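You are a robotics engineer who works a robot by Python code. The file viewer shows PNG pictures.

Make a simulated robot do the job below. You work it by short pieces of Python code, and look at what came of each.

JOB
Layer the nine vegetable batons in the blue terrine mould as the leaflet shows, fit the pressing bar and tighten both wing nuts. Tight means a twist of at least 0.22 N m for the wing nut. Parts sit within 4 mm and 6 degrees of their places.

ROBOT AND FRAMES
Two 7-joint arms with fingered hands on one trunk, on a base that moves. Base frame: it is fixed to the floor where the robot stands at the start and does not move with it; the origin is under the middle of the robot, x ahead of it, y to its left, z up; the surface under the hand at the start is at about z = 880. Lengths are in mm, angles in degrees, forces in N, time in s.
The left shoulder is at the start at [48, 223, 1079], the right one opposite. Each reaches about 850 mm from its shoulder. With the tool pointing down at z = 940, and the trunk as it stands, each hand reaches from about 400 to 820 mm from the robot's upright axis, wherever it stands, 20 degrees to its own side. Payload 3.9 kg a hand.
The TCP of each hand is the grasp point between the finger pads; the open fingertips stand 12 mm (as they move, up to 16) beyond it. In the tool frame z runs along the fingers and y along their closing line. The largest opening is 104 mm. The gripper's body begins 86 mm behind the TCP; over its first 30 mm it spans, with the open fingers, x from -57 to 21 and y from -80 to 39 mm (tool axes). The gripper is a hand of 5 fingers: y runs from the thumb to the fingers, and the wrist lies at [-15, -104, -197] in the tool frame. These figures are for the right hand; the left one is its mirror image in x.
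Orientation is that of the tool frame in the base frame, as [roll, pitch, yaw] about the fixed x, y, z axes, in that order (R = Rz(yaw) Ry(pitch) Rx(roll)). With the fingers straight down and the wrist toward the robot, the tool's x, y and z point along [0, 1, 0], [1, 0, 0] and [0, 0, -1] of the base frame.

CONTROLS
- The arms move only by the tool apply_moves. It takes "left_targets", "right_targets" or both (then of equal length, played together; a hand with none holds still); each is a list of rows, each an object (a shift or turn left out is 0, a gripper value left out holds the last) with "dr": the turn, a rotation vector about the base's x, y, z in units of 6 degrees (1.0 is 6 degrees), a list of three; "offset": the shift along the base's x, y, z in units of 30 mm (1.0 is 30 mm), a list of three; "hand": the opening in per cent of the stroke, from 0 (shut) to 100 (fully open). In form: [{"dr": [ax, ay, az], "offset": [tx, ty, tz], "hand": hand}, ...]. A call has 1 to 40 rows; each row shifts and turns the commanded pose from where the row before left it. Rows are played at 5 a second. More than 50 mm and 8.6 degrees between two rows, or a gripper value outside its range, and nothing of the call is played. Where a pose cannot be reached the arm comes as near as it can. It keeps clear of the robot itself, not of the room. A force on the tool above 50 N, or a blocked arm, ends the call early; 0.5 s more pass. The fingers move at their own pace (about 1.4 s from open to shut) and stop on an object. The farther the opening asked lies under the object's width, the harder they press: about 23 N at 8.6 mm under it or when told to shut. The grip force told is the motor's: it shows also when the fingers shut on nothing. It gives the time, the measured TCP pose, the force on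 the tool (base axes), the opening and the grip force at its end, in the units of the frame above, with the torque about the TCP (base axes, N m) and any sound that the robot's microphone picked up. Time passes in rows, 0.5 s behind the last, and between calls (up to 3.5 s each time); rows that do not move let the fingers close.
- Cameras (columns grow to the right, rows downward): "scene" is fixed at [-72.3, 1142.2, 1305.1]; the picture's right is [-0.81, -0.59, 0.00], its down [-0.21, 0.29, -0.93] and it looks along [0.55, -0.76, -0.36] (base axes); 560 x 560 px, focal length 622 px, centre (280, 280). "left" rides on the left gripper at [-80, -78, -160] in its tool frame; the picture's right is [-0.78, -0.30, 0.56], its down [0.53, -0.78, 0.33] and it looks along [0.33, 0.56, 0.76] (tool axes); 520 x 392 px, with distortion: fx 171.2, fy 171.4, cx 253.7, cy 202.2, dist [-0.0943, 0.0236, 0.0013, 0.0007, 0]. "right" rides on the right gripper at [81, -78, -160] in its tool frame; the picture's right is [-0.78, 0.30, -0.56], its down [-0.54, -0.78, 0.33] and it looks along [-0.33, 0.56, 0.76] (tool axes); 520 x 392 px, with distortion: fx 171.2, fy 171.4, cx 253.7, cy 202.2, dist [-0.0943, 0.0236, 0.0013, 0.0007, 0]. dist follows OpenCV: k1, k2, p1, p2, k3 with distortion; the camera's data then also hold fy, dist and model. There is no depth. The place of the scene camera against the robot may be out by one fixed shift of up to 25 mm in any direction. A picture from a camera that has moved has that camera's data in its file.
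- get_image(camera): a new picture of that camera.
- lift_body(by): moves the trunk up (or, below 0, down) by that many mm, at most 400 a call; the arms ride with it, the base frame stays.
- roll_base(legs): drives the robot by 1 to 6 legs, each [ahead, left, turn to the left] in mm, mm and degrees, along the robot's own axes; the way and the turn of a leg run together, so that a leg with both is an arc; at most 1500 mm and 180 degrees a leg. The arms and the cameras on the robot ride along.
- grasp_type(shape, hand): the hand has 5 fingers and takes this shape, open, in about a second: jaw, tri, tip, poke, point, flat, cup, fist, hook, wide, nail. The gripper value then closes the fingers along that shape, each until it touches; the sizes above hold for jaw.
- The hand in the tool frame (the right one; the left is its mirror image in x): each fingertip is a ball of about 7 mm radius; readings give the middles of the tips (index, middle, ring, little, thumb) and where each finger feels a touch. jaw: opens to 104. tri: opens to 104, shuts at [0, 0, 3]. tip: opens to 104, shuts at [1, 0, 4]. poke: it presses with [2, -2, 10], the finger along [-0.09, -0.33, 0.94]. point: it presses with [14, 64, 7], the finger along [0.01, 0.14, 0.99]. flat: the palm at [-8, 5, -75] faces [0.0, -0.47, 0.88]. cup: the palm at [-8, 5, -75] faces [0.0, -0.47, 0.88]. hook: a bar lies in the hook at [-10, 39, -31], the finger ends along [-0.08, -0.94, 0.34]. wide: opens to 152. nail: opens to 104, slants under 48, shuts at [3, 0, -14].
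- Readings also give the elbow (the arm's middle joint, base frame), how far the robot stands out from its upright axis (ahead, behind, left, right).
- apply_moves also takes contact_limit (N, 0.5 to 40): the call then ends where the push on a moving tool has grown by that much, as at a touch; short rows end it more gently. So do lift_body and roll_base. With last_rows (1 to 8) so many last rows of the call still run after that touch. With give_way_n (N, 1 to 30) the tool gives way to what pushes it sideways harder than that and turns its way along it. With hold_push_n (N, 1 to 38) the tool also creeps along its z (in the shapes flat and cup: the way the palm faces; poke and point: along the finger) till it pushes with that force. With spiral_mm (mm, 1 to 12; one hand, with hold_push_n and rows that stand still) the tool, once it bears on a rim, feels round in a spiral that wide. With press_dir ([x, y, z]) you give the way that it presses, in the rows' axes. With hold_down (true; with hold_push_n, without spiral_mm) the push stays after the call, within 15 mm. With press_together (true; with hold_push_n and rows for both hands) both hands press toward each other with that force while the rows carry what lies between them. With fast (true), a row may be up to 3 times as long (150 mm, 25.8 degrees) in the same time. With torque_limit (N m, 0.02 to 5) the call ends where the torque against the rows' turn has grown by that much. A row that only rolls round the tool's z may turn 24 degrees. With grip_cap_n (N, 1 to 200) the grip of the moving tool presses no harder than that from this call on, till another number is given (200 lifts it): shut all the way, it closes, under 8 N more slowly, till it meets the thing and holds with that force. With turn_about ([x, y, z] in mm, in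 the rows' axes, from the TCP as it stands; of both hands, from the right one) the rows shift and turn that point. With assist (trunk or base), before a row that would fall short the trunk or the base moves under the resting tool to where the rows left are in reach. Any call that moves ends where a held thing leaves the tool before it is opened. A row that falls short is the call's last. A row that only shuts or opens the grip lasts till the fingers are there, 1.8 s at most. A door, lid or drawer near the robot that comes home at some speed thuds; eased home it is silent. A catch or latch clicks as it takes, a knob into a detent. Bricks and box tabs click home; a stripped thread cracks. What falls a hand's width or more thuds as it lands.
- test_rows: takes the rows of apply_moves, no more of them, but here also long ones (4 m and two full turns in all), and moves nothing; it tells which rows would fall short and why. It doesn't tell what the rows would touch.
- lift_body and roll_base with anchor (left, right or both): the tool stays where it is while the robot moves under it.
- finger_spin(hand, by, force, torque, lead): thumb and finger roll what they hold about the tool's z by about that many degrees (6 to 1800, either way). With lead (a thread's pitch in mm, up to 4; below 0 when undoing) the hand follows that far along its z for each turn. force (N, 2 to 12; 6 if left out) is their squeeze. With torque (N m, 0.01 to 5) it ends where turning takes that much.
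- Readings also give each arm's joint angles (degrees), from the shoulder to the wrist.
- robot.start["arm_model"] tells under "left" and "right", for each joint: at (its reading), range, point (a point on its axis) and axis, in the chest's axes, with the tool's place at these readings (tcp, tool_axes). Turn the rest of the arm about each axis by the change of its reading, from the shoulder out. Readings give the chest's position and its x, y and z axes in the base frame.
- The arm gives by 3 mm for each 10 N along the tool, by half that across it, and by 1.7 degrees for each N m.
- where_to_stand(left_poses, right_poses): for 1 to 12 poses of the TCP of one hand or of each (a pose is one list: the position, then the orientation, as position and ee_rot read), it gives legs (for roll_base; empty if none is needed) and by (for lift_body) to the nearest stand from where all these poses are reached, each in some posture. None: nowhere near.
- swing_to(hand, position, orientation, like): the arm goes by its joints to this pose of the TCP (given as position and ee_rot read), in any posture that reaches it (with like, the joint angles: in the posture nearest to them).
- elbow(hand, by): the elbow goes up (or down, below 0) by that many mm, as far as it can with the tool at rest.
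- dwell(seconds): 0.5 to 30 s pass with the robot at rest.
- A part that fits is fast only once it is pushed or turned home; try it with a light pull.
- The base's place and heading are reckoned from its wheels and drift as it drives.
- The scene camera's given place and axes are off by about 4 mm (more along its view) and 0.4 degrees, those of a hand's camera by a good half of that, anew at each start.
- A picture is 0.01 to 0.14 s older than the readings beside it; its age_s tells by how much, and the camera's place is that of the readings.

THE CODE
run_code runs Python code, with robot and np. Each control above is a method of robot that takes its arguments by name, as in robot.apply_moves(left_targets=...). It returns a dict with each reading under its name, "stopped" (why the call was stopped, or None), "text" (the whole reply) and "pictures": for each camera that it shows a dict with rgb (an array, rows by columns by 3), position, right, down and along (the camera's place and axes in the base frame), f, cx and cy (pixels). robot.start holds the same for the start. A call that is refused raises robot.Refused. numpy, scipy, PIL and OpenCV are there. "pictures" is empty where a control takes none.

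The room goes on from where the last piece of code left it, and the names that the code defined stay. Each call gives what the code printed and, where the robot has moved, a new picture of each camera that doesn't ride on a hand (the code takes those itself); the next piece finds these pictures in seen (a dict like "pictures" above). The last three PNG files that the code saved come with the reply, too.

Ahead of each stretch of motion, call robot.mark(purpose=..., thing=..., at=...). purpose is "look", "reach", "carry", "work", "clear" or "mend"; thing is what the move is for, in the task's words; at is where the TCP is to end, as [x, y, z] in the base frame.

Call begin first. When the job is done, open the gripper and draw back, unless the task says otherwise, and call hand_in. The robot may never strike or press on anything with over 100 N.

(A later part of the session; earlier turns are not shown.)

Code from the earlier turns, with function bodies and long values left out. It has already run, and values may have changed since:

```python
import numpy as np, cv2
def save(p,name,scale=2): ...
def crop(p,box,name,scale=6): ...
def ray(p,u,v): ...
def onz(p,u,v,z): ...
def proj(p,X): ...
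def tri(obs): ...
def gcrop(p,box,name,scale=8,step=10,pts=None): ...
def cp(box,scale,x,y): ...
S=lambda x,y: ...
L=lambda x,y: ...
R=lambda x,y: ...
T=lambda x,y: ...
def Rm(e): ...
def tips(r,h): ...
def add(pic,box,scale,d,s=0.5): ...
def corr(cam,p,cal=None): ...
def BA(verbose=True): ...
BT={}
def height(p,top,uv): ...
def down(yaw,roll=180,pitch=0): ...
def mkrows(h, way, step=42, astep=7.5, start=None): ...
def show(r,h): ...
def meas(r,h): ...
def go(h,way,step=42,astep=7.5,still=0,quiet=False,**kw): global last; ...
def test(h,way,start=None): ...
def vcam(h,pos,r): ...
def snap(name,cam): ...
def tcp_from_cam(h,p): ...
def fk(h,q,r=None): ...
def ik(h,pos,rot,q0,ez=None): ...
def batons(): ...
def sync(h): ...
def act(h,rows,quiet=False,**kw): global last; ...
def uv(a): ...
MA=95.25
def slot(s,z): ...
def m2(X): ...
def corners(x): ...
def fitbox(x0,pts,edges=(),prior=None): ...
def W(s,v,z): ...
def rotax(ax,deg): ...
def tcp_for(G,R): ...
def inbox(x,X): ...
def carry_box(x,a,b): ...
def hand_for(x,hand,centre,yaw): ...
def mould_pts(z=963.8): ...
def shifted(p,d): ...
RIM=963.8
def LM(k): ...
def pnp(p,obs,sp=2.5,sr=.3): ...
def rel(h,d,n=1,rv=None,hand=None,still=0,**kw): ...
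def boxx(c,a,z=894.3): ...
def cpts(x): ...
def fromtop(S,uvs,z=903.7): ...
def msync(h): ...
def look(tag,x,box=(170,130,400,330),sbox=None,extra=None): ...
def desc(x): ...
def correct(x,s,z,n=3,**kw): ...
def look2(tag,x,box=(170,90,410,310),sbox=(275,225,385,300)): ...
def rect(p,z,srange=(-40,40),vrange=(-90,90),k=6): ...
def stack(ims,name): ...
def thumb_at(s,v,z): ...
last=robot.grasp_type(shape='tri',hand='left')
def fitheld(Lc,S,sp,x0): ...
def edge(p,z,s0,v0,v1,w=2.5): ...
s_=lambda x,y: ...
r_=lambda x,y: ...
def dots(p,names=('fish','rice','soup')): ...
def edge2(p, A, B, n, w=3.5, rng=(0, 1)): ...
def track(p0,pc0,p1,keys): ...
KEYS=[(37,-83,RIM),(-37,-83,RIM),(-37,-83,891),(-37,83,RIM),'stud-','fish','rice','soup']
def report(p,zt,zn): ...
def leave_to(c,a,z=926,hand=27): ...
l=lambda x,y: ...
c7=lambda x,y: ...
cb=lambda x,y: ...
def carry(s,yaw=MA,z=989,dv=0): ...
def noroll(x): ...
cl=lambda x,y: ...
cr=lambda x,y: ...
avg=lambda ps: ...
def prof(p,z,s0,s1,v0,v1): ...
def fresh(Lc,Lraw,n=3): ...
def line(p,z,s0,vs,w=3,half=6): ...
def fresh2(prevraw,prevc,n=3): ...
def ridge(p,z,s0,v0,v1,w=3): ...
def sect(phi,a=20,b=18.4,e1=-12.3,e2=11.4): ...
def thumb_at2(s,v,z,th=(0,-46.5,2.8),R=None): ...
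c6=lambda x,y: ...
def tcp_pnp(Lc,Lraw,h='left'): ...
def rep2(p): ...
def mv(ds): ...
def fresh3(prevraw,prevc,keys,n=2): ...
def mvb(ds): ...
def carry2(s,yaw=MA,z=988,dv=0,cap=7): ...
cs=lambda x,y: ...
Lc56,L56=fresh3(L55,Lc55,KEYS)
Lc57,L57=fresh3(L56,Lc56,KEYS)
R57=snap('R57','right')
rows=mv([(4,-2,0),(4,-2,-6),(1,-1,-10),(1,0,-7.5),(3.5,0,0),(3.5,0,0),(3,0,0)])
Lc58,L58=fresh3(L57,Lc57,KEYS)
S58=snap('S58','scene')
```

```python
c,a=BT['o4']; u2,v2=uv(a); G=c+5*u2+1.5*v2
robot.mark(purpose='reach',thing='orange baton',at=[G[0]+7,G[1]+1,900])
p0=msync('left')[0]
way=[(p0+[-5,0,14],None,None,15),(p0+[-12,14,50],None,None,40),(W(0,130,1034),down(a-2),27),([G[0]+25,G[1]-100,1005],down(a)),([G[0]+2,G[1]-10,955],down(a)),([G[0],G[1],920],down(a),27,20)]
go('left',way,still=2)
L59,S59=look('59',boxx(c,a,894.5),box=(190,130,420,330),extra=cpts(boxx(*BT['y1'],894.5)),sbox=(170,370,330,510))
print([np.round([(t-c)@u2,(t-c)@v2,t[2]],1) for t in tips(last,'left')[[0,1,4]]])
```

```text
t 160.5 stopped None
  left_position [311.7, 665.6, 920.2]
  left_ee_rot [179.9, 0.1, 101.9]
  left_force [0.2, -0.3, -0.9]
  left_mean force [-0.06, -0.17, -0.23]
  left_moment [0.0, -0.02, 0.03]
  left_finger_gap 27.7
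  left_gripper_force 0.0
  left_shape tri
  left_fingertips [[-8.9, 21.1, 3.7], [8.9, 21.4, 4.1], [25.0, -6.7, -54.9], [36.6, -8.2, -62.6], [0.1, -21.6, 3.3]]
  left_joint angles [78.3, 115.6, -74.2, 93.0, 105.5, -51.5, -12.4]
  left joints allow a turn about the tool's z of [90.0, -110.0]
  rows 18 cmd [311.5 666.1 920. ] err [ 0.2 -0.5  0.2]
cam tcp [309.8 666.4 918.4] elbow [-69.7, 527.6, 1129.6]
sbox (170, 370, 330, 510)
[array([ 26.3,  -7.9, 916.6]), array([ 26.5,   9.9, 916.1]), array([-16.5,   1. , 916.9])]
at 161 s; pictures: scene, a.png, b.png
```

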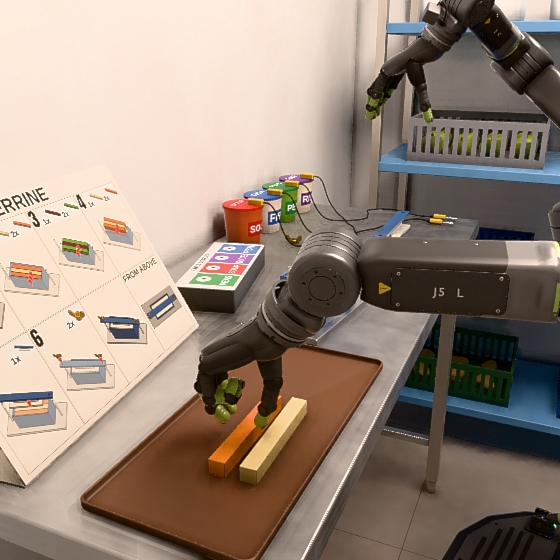

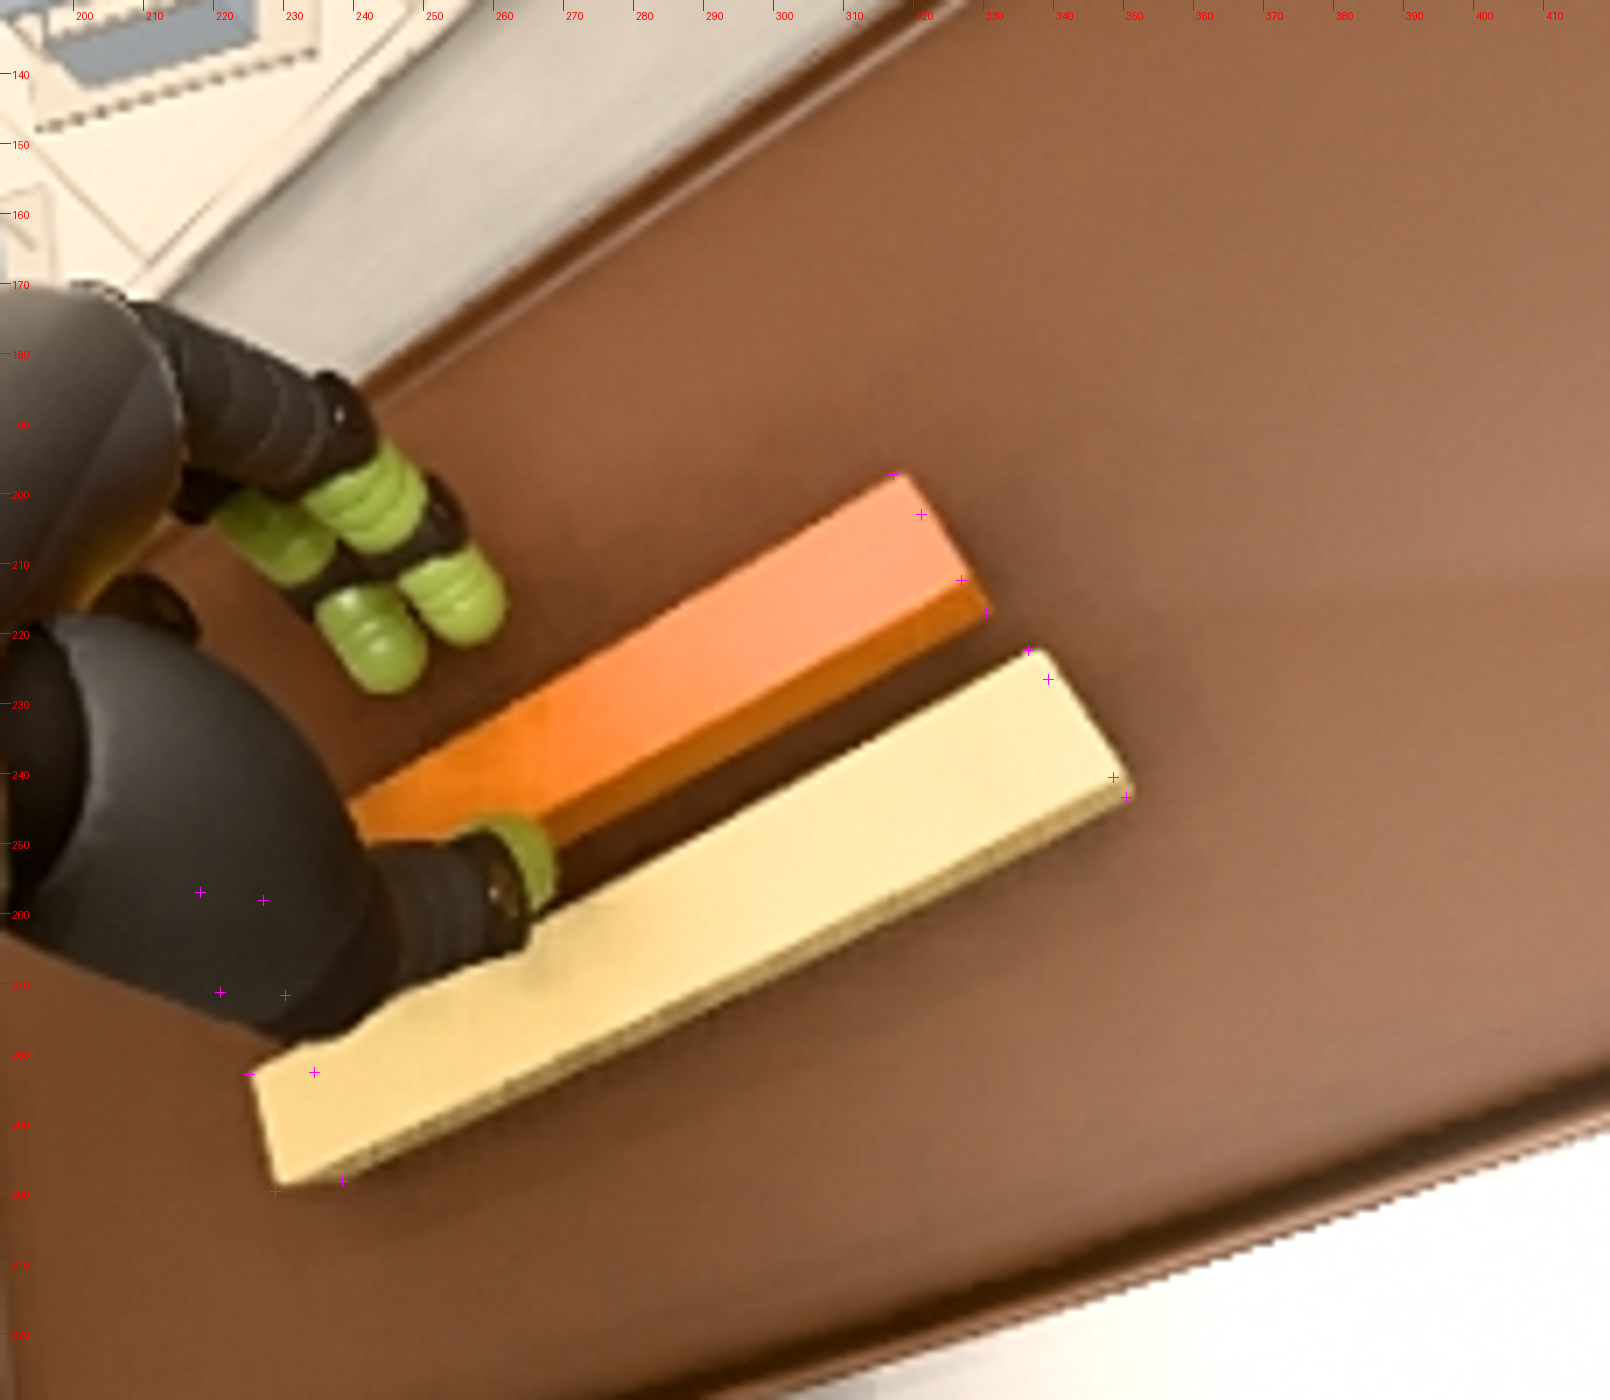

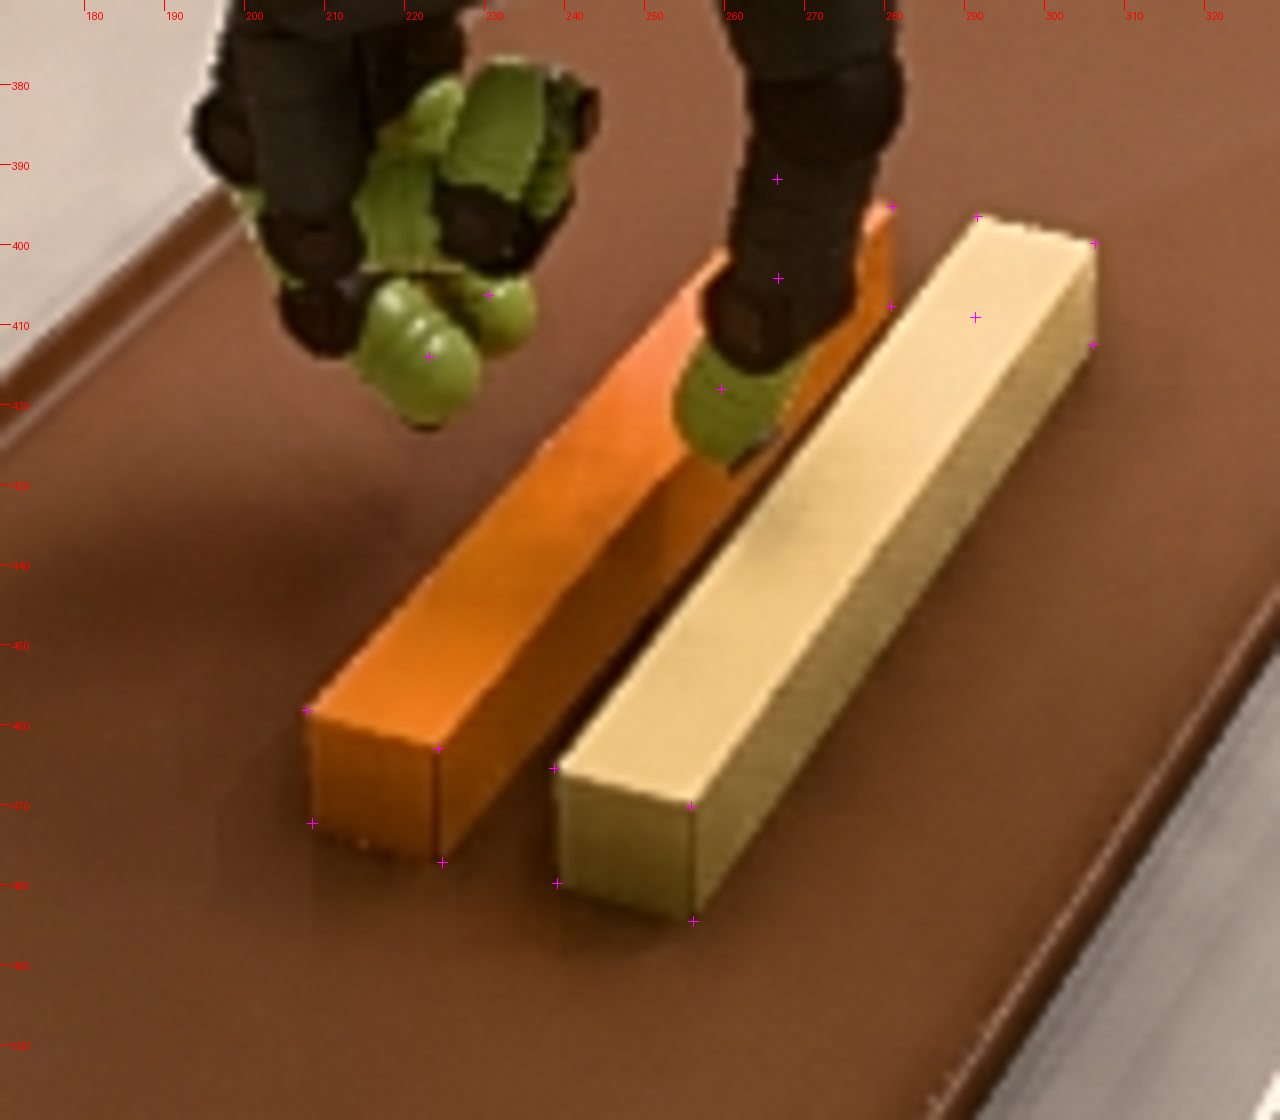

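```python
act('left',mvb([(1,-3,-6.5),(3,0,-2),(2.5,0,-4),(1,0,-6)]),contact_limit=4)
print([np.round([(t-c)@u2,(t-c)@v2,t[2]],1) for t in tips(last,'left')[[0,1,4]]])
if last['stopped'] is None: act('left',[{'hand':0}],grip_cap_n=15)
L60,S60=look('60',boxx(c+10*u2,a,894.5),box=(190,130,420,330),extra=cpts(boxx(*BT['y1'],894.5)),sbox=(170,370,330,510))
```

```text
t 161.8 stopped None
  left_position [319.0, 665.6, 901.8]
  left_ee_rot [-180.0, 0.1, 101.9]
  left_force [-0.5, 0.1, 0.6]
  left_moment [0.01, 0.03, -0.04]
  left_finger_gap 27.6
  left_gripper_force 0.0
  left_shape tri
  left_fingertips [[-8.9, 21.1, 3.7], [8.9, 21.4, 4.1], [25.0, -6.7, -54.9], [36.6, -8.2, -62.6], [0.1, -21.6, 3.3]]
  left_joint angles [77.8, 114.1, -76.5, 92.6, 104.9, -48.6, -12.0]
  left joints allow a turn about the tool's z of [90.0, -110.0]
[array([ 33.4,  -9.4, 898.1]), array([ 33.7,   8.4, 897.7]), array([ -9.3,  -0.5, 898.5])]
t 163.1 stopped None
  left_position [319.2, 665.6, 902.0]
  left_ee_rot [179.9, 0.1, 101.9]
  left_force [0.2, 0.1, -0.8]
  left_mean force [-0.13, -0.2, 0.14]
  left_moment [0.03, -0.06, -0.03]
  left_finger_gap 14.1
  left_gripper_force 14.8
  left_shape tri
  left_fingertips [[-8.3, 15.5, 4.0], [9.1, 14.8, 3.8], [24.8, -7.3, -60.2], [36.2, -8.1, -65.9], [0.0, -13.4, 2.8]]
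  left_touch [[-8.3, 11.1, 3.9], [9.1, 9.6, 4.5], None, None, [0.4, -9.9, 3.1]]
  left_joint angles [77.8, 114.1, -76.5, 92.6, 104.9, -48.6, -12.0]
  left joints allow a turn about the tool's z of [90.0, -110.0]
cam tcp [317.8 666.4 900.3] elbow [-58.4, 533.7, 1122.8]
sbox (170, 370, 330, 510)
at 163 s; pictures: scene, a.png, b.png
```

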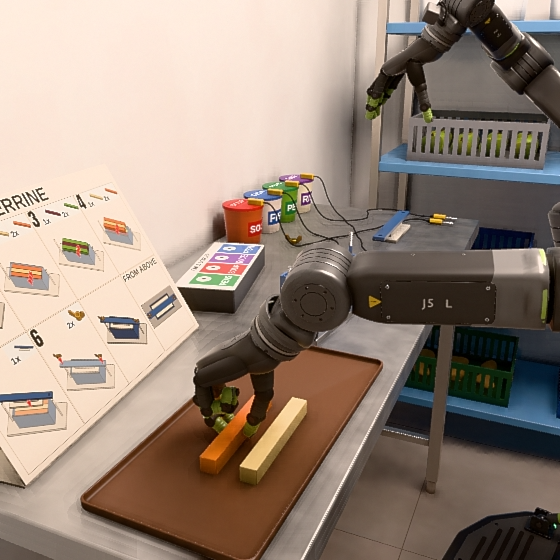

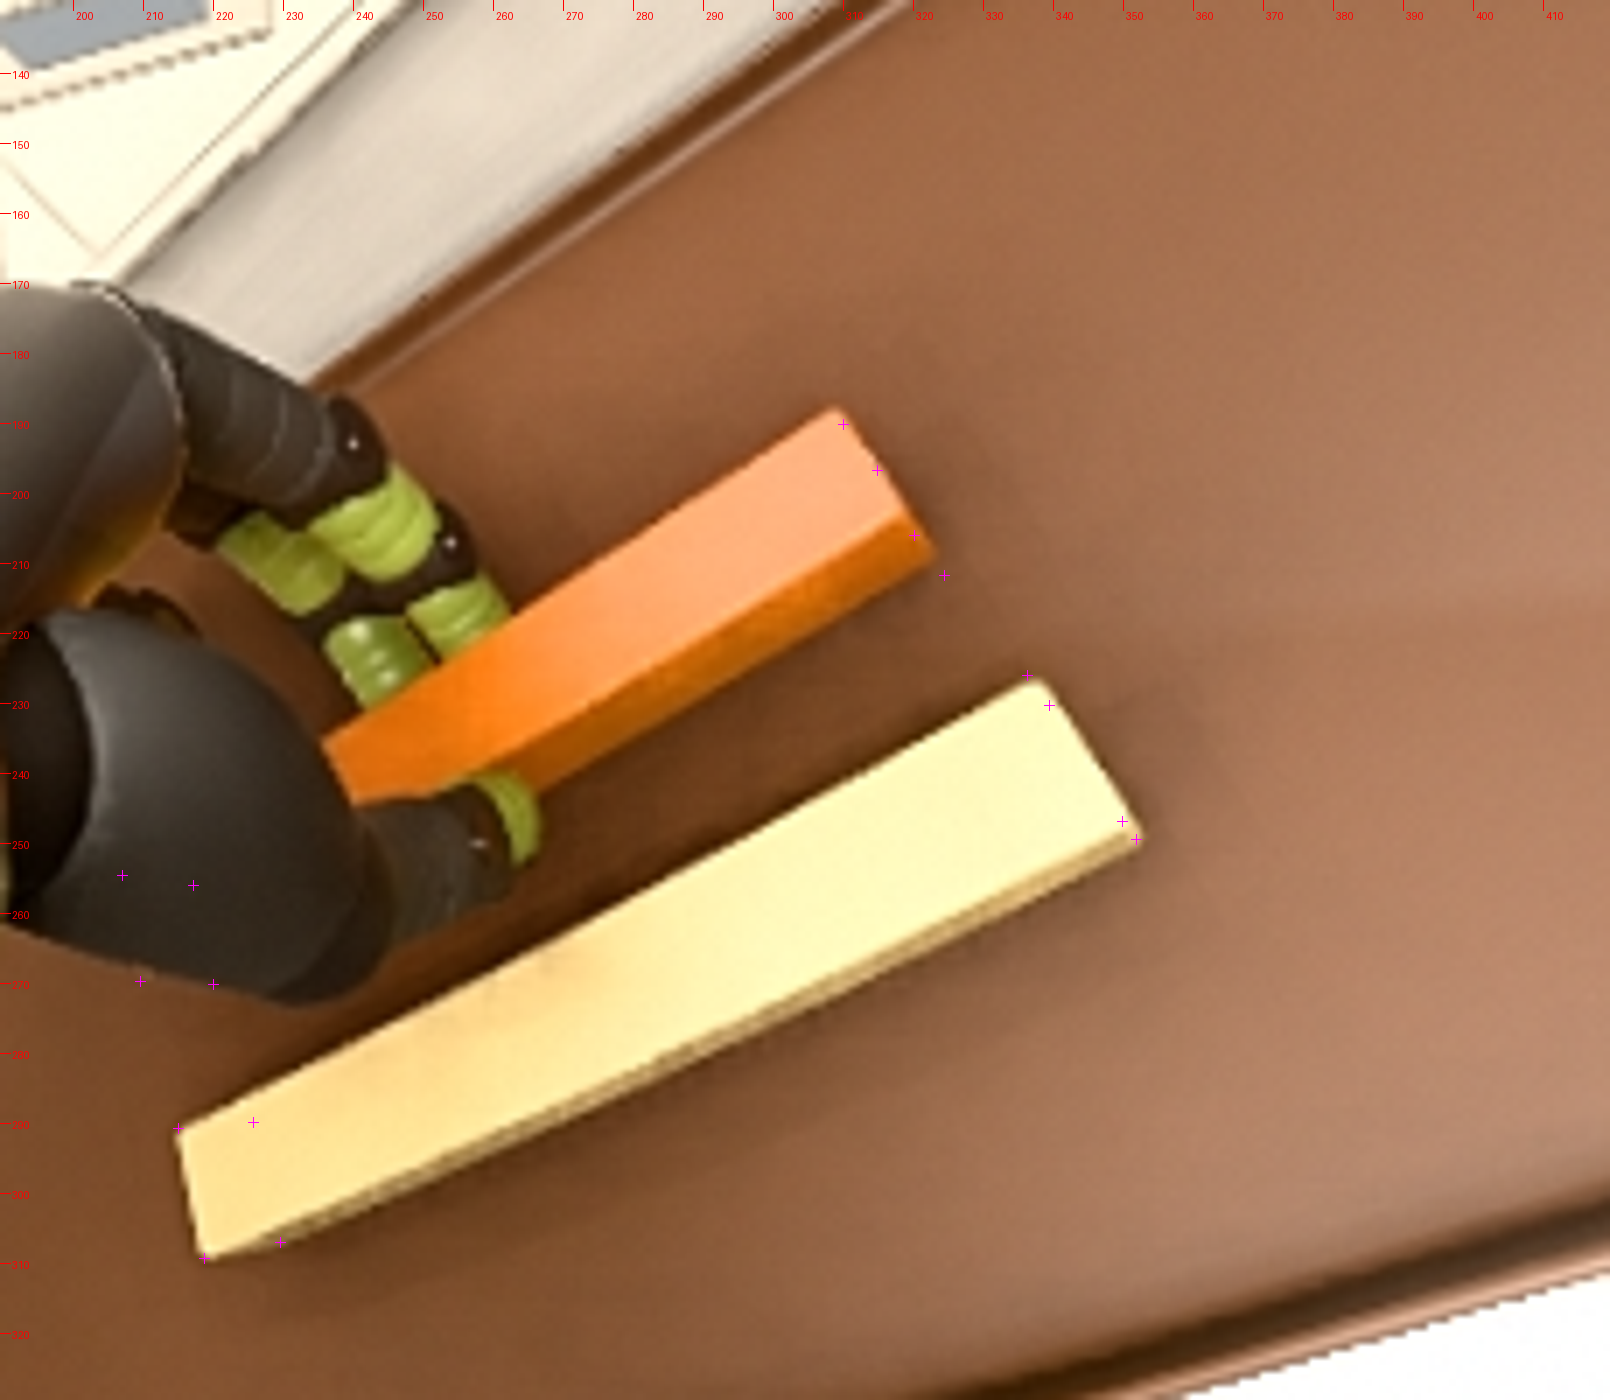

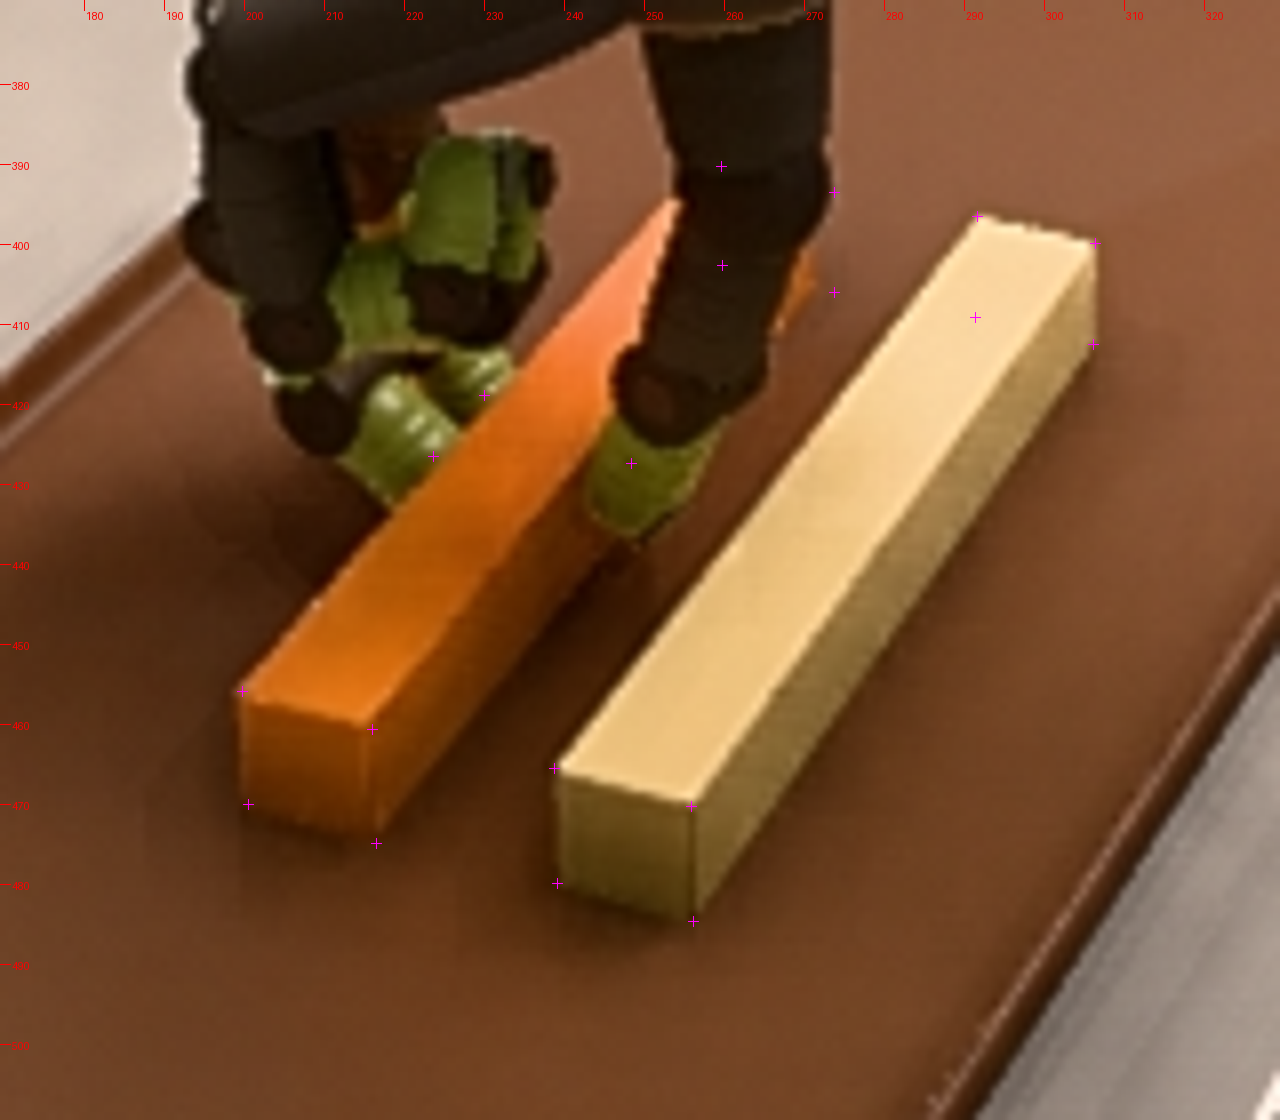

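```python
robot.mark(purpose='carry',thing='orange baton',at=W(-21,0,977).tolist())
carry(-21,MA-1,988,0)
XP=np.r_[W(-21,0,982),0,0,np.radians(MA-90)]
L61,S61=look2('61',XP,box=(170,90,410,320),sbox=(275,215,395,300)); print(last['left_elbow'])
```

```text
t 167.1 stopped None
  left_position [427.2, 275.5, 987.2]
  left_ee_rot [-179.8, 0.0, 94.4]
  left_force [-0.1, -0.1, -0.7]
  left_mean force [-0.18, -0.19, -1.05]
  left_moment [0.0, 0.01, -0.01]
  left_finger_gap 13.7
  left_gripper_force 15.8
  left_shape tri
  left_fingertips [[-8.3, 15.5, 4.0], [8.5, 15.3, 3.8], [24.4, -5.1, -65.9], [37.4, -6.1, -71.1], [0.0, -13.4, 2.8]]
  left_touch [[-8.6, 10.1, 4.2], [7.9, 11.1, 3.6], None, None, [0.9, -8.9, 2.8]]
  left_joint angles [78.2, 65.9, -44.5, 130.9, 68.4, -99.3, 58.3]
  left joints allow a turn about the tool's z of [220.0, -130.0]
  rows 19 cmd [426.3 276.1 988. ] err [ 0.9 -0.6 -0.8]
[189.0, 517.3, 1048.7]
at 167 s; pictures: scene, a.png, b.png
```

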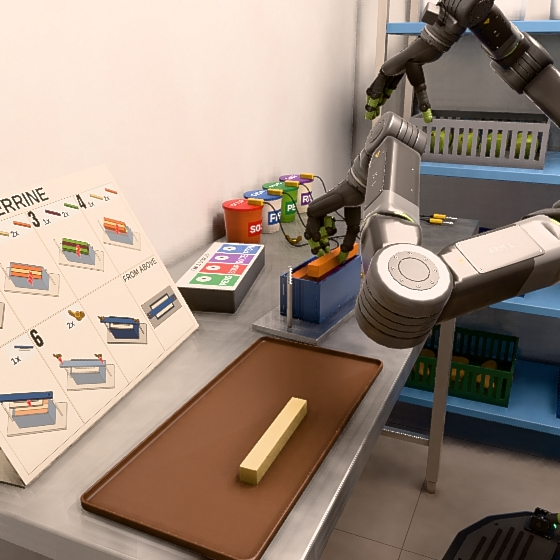

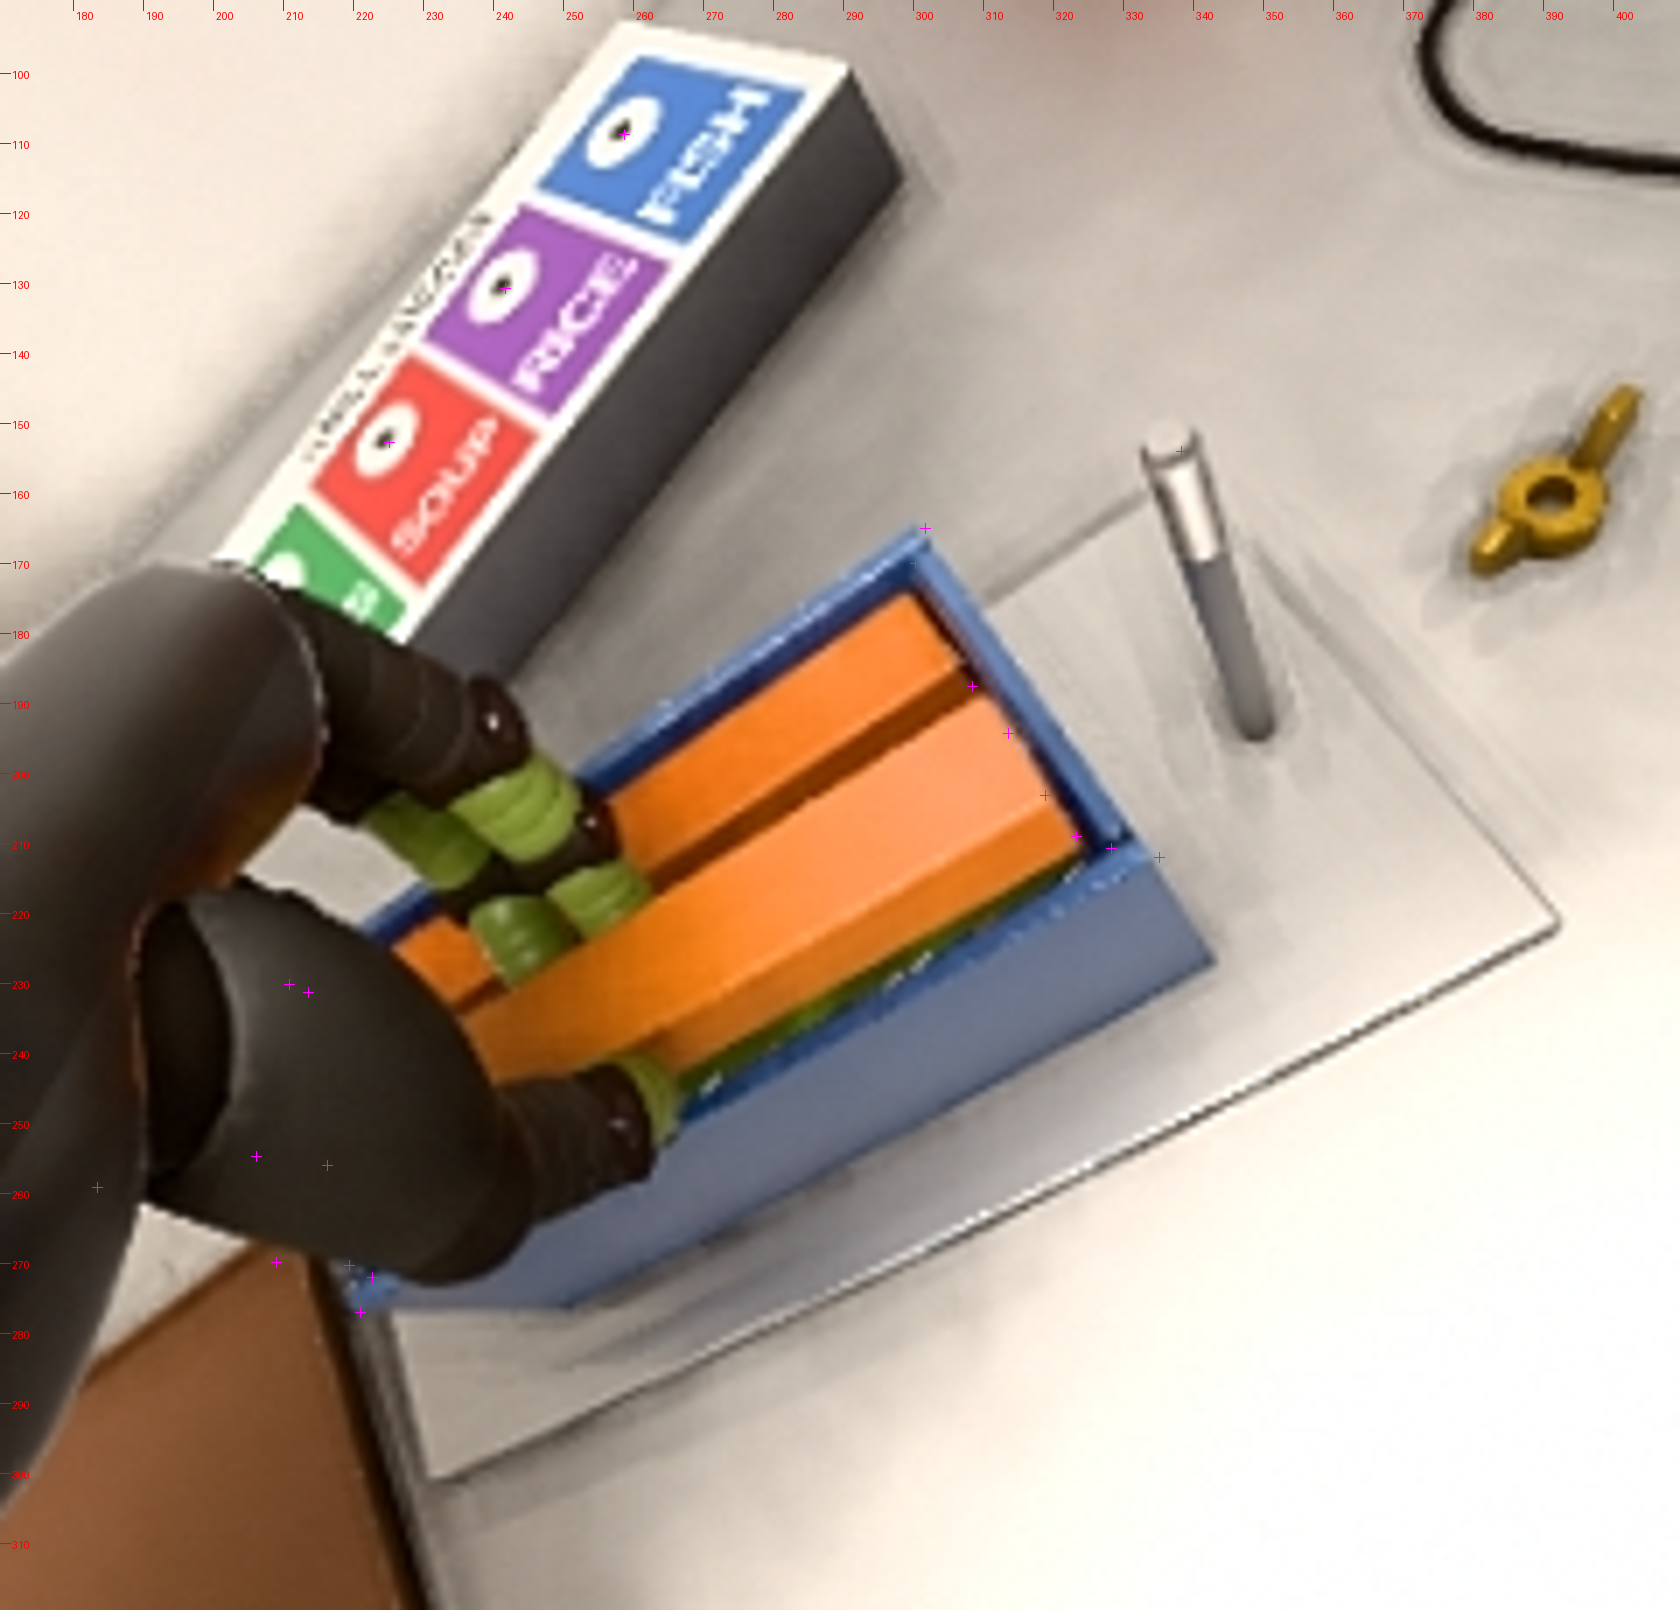

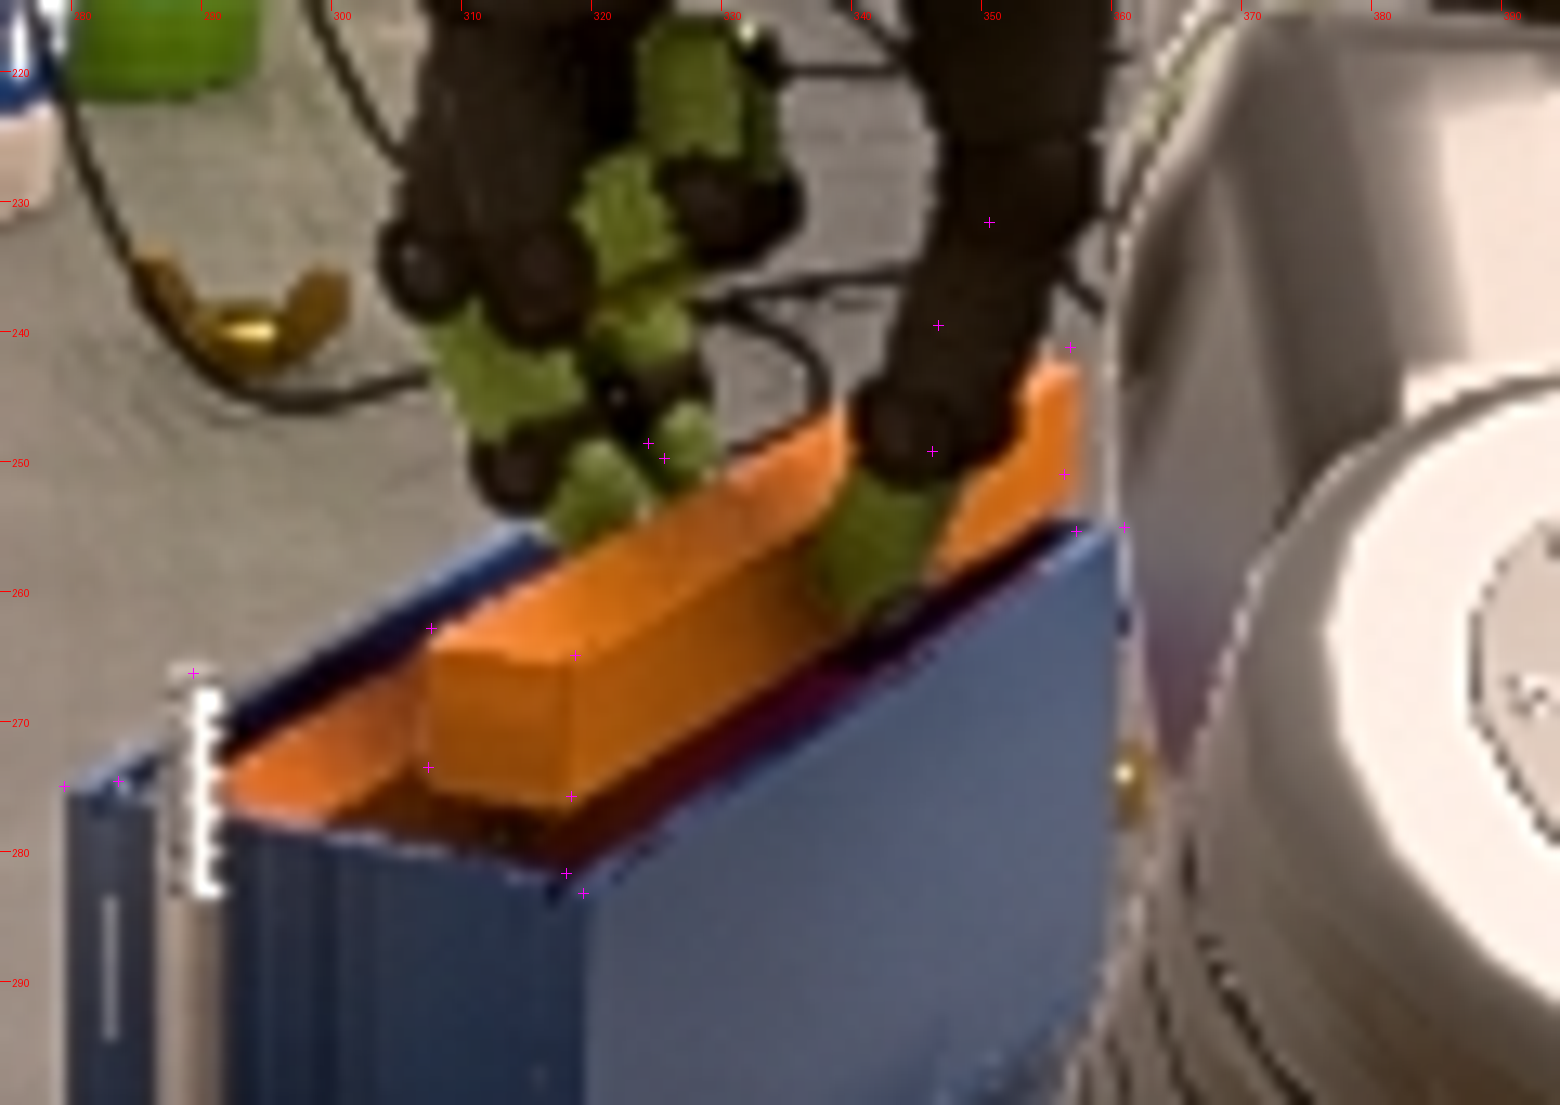

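```python
K3=[(37,-83,RIM),(-37,-83,RIM),(-37,-83,891),(-37,83,RIM),'stud-','fish','rice','soup']
Lc61=pnp(L61,list(zip(K3,[c7(917,524),c7(1149,859),c7(1217,963),c7(351,1312),c7(1168,440),c7(621,131),c7(501,285),c7(386,439)])))
INP=[((1,-1,1),c7(981,693)),((-1,-1,1),c7(1049,802)),((-1,-1,-1),c7(1086,850))]
INE=[((1,1,1),(1,-1,1),c7(650,900)),((1,1,1),(1,-1,1),c7(467,1018)),((-1,1,1),(-1,-1,1),c7(640,1036)),((-1,1,-1),(-1,-1,-1),c7(690,1070))]
cs=lambda x,y: cp((275,215),13,x,y)
XB=fitheld(Lc61,S61,[((1,1,1),cs(427,643)),((-1,1,1),cs(572,664)),((-1,1,-1),cs(570,812)),((1,1,-1),cs(428,787)),((-1,-1,1),cs(1079,368)),((-1,-1,-1),cs(1077,497))],XP)
desc(XB); print(inbox(XB,meas(last,'left')[0]), m2(meas(last,'left')[0]))
line(Lc61,954.5,32,[-66,-50,-30,-10],w=1.5);
```

```text
pnp [-0.6 -1.7 -2.5] [ 0.2 -0.1  0.1] res [-0.1  0.1  0.1 -0.6  0.  -0.3 -0.3 -0.   0.3  0.7 -0.  -0.  -0.   0.1
 -0.2  0.2]
res [ 0.1  0.1  0.1 -0.2 -0.3 -0.4 -0.2  0.2 -0.4  0.1  0.  -0.4  0.1 -0.1
 -0.   0.   0.2 -0.  -0.3  0.2 -0.5 -0.1]
s,v,z [-21.2  -1.2 978.9] roll,pitch,yaw err [ 3.4  0.5 -1. ]
[0.5 1.6 8.3] [-20.2   0.3 987.2]
  z 954.5 [32.9, 32.9, 33.05, 33.1] s(0) 33.14 yaw -0.23
at 167 s; pictures: none, as the robot has not moved
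```

```python
XP=correct(noroll(XB),-20.8,969)
L62,S62=look2('62',XP,box=(170,90,410,320),sbox=(275,215,395,300))
Lc62,L62=fresh3(L61,Lc61,K3)
XB=fitbox(XP,[(Lc62,)+q for q in INP],[(Lc62,)+q for q in INE],prior=np.array([3,3,1,.03,.03,.05])); desc(XB)
line(Lc62,XB[2]+9.2,-11,[-66,-50,-30,-10],w=2);
```

```text
t 169.1 stopped None
  left_position [428.3, 277.1, 977.7]
  left_ee_rot [180.0, 0.5, 95.4]
  left_force [1.0, 1.0, -0.7]
  left_moment [-0.01, -0.02, 0.02]
  left_finger_gap 13.9
  left_gripper_force 15.5
  left_shape tri
  left_fingertips [[-8.3, 15.5, 4.0], [8.5, 15.3, 3.8], [24.4, -5.1, -65.9], [37.4, -6.1, -71.1], [-1.6, -15.4, 2.7]]
  left_touch [[-9.0, 11.6, 3.9], [7.5, 10.0, 3.5], None, None, [-1.0, -10.3, 2.8]]
  left_joint angles [76.5, 66.9, -44.7, 131.6, 67.2, -97.9, 59.5]
  left joints allow a turn about the tool's z of [220.0, -130.0]
[-18.9   1.8 977.7] aim [-19.8   1.6 977.3]
pnp [ 0.2 -1.4 -1.9] [ 0.2  0.  -0. ] res [ 0.2 -0.1  0.2  0.1  0.1 -0.3 -0.4 -0.4  0.1  0.3 -0.2  0.1 -0.2  0.2
  0.1  0.1]
res [ 0.2  0.2  0.   0.1 -0.3 -0.5 -0.3  0.3 -0.5  0.3  0.2  0.1  0.2 -0.3
  0.7 -0.1]
s,v,z [-19.7   0.3 969.3] roll,pitch,yaw err [ 2.4 -0.9 -0.8]
  z 978.5 [-9.05, -9.05, -9.05, -9.8] s(0) -9.72 yaw 0.7
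at 169 s; pictures: scene, a.png, b.png
```

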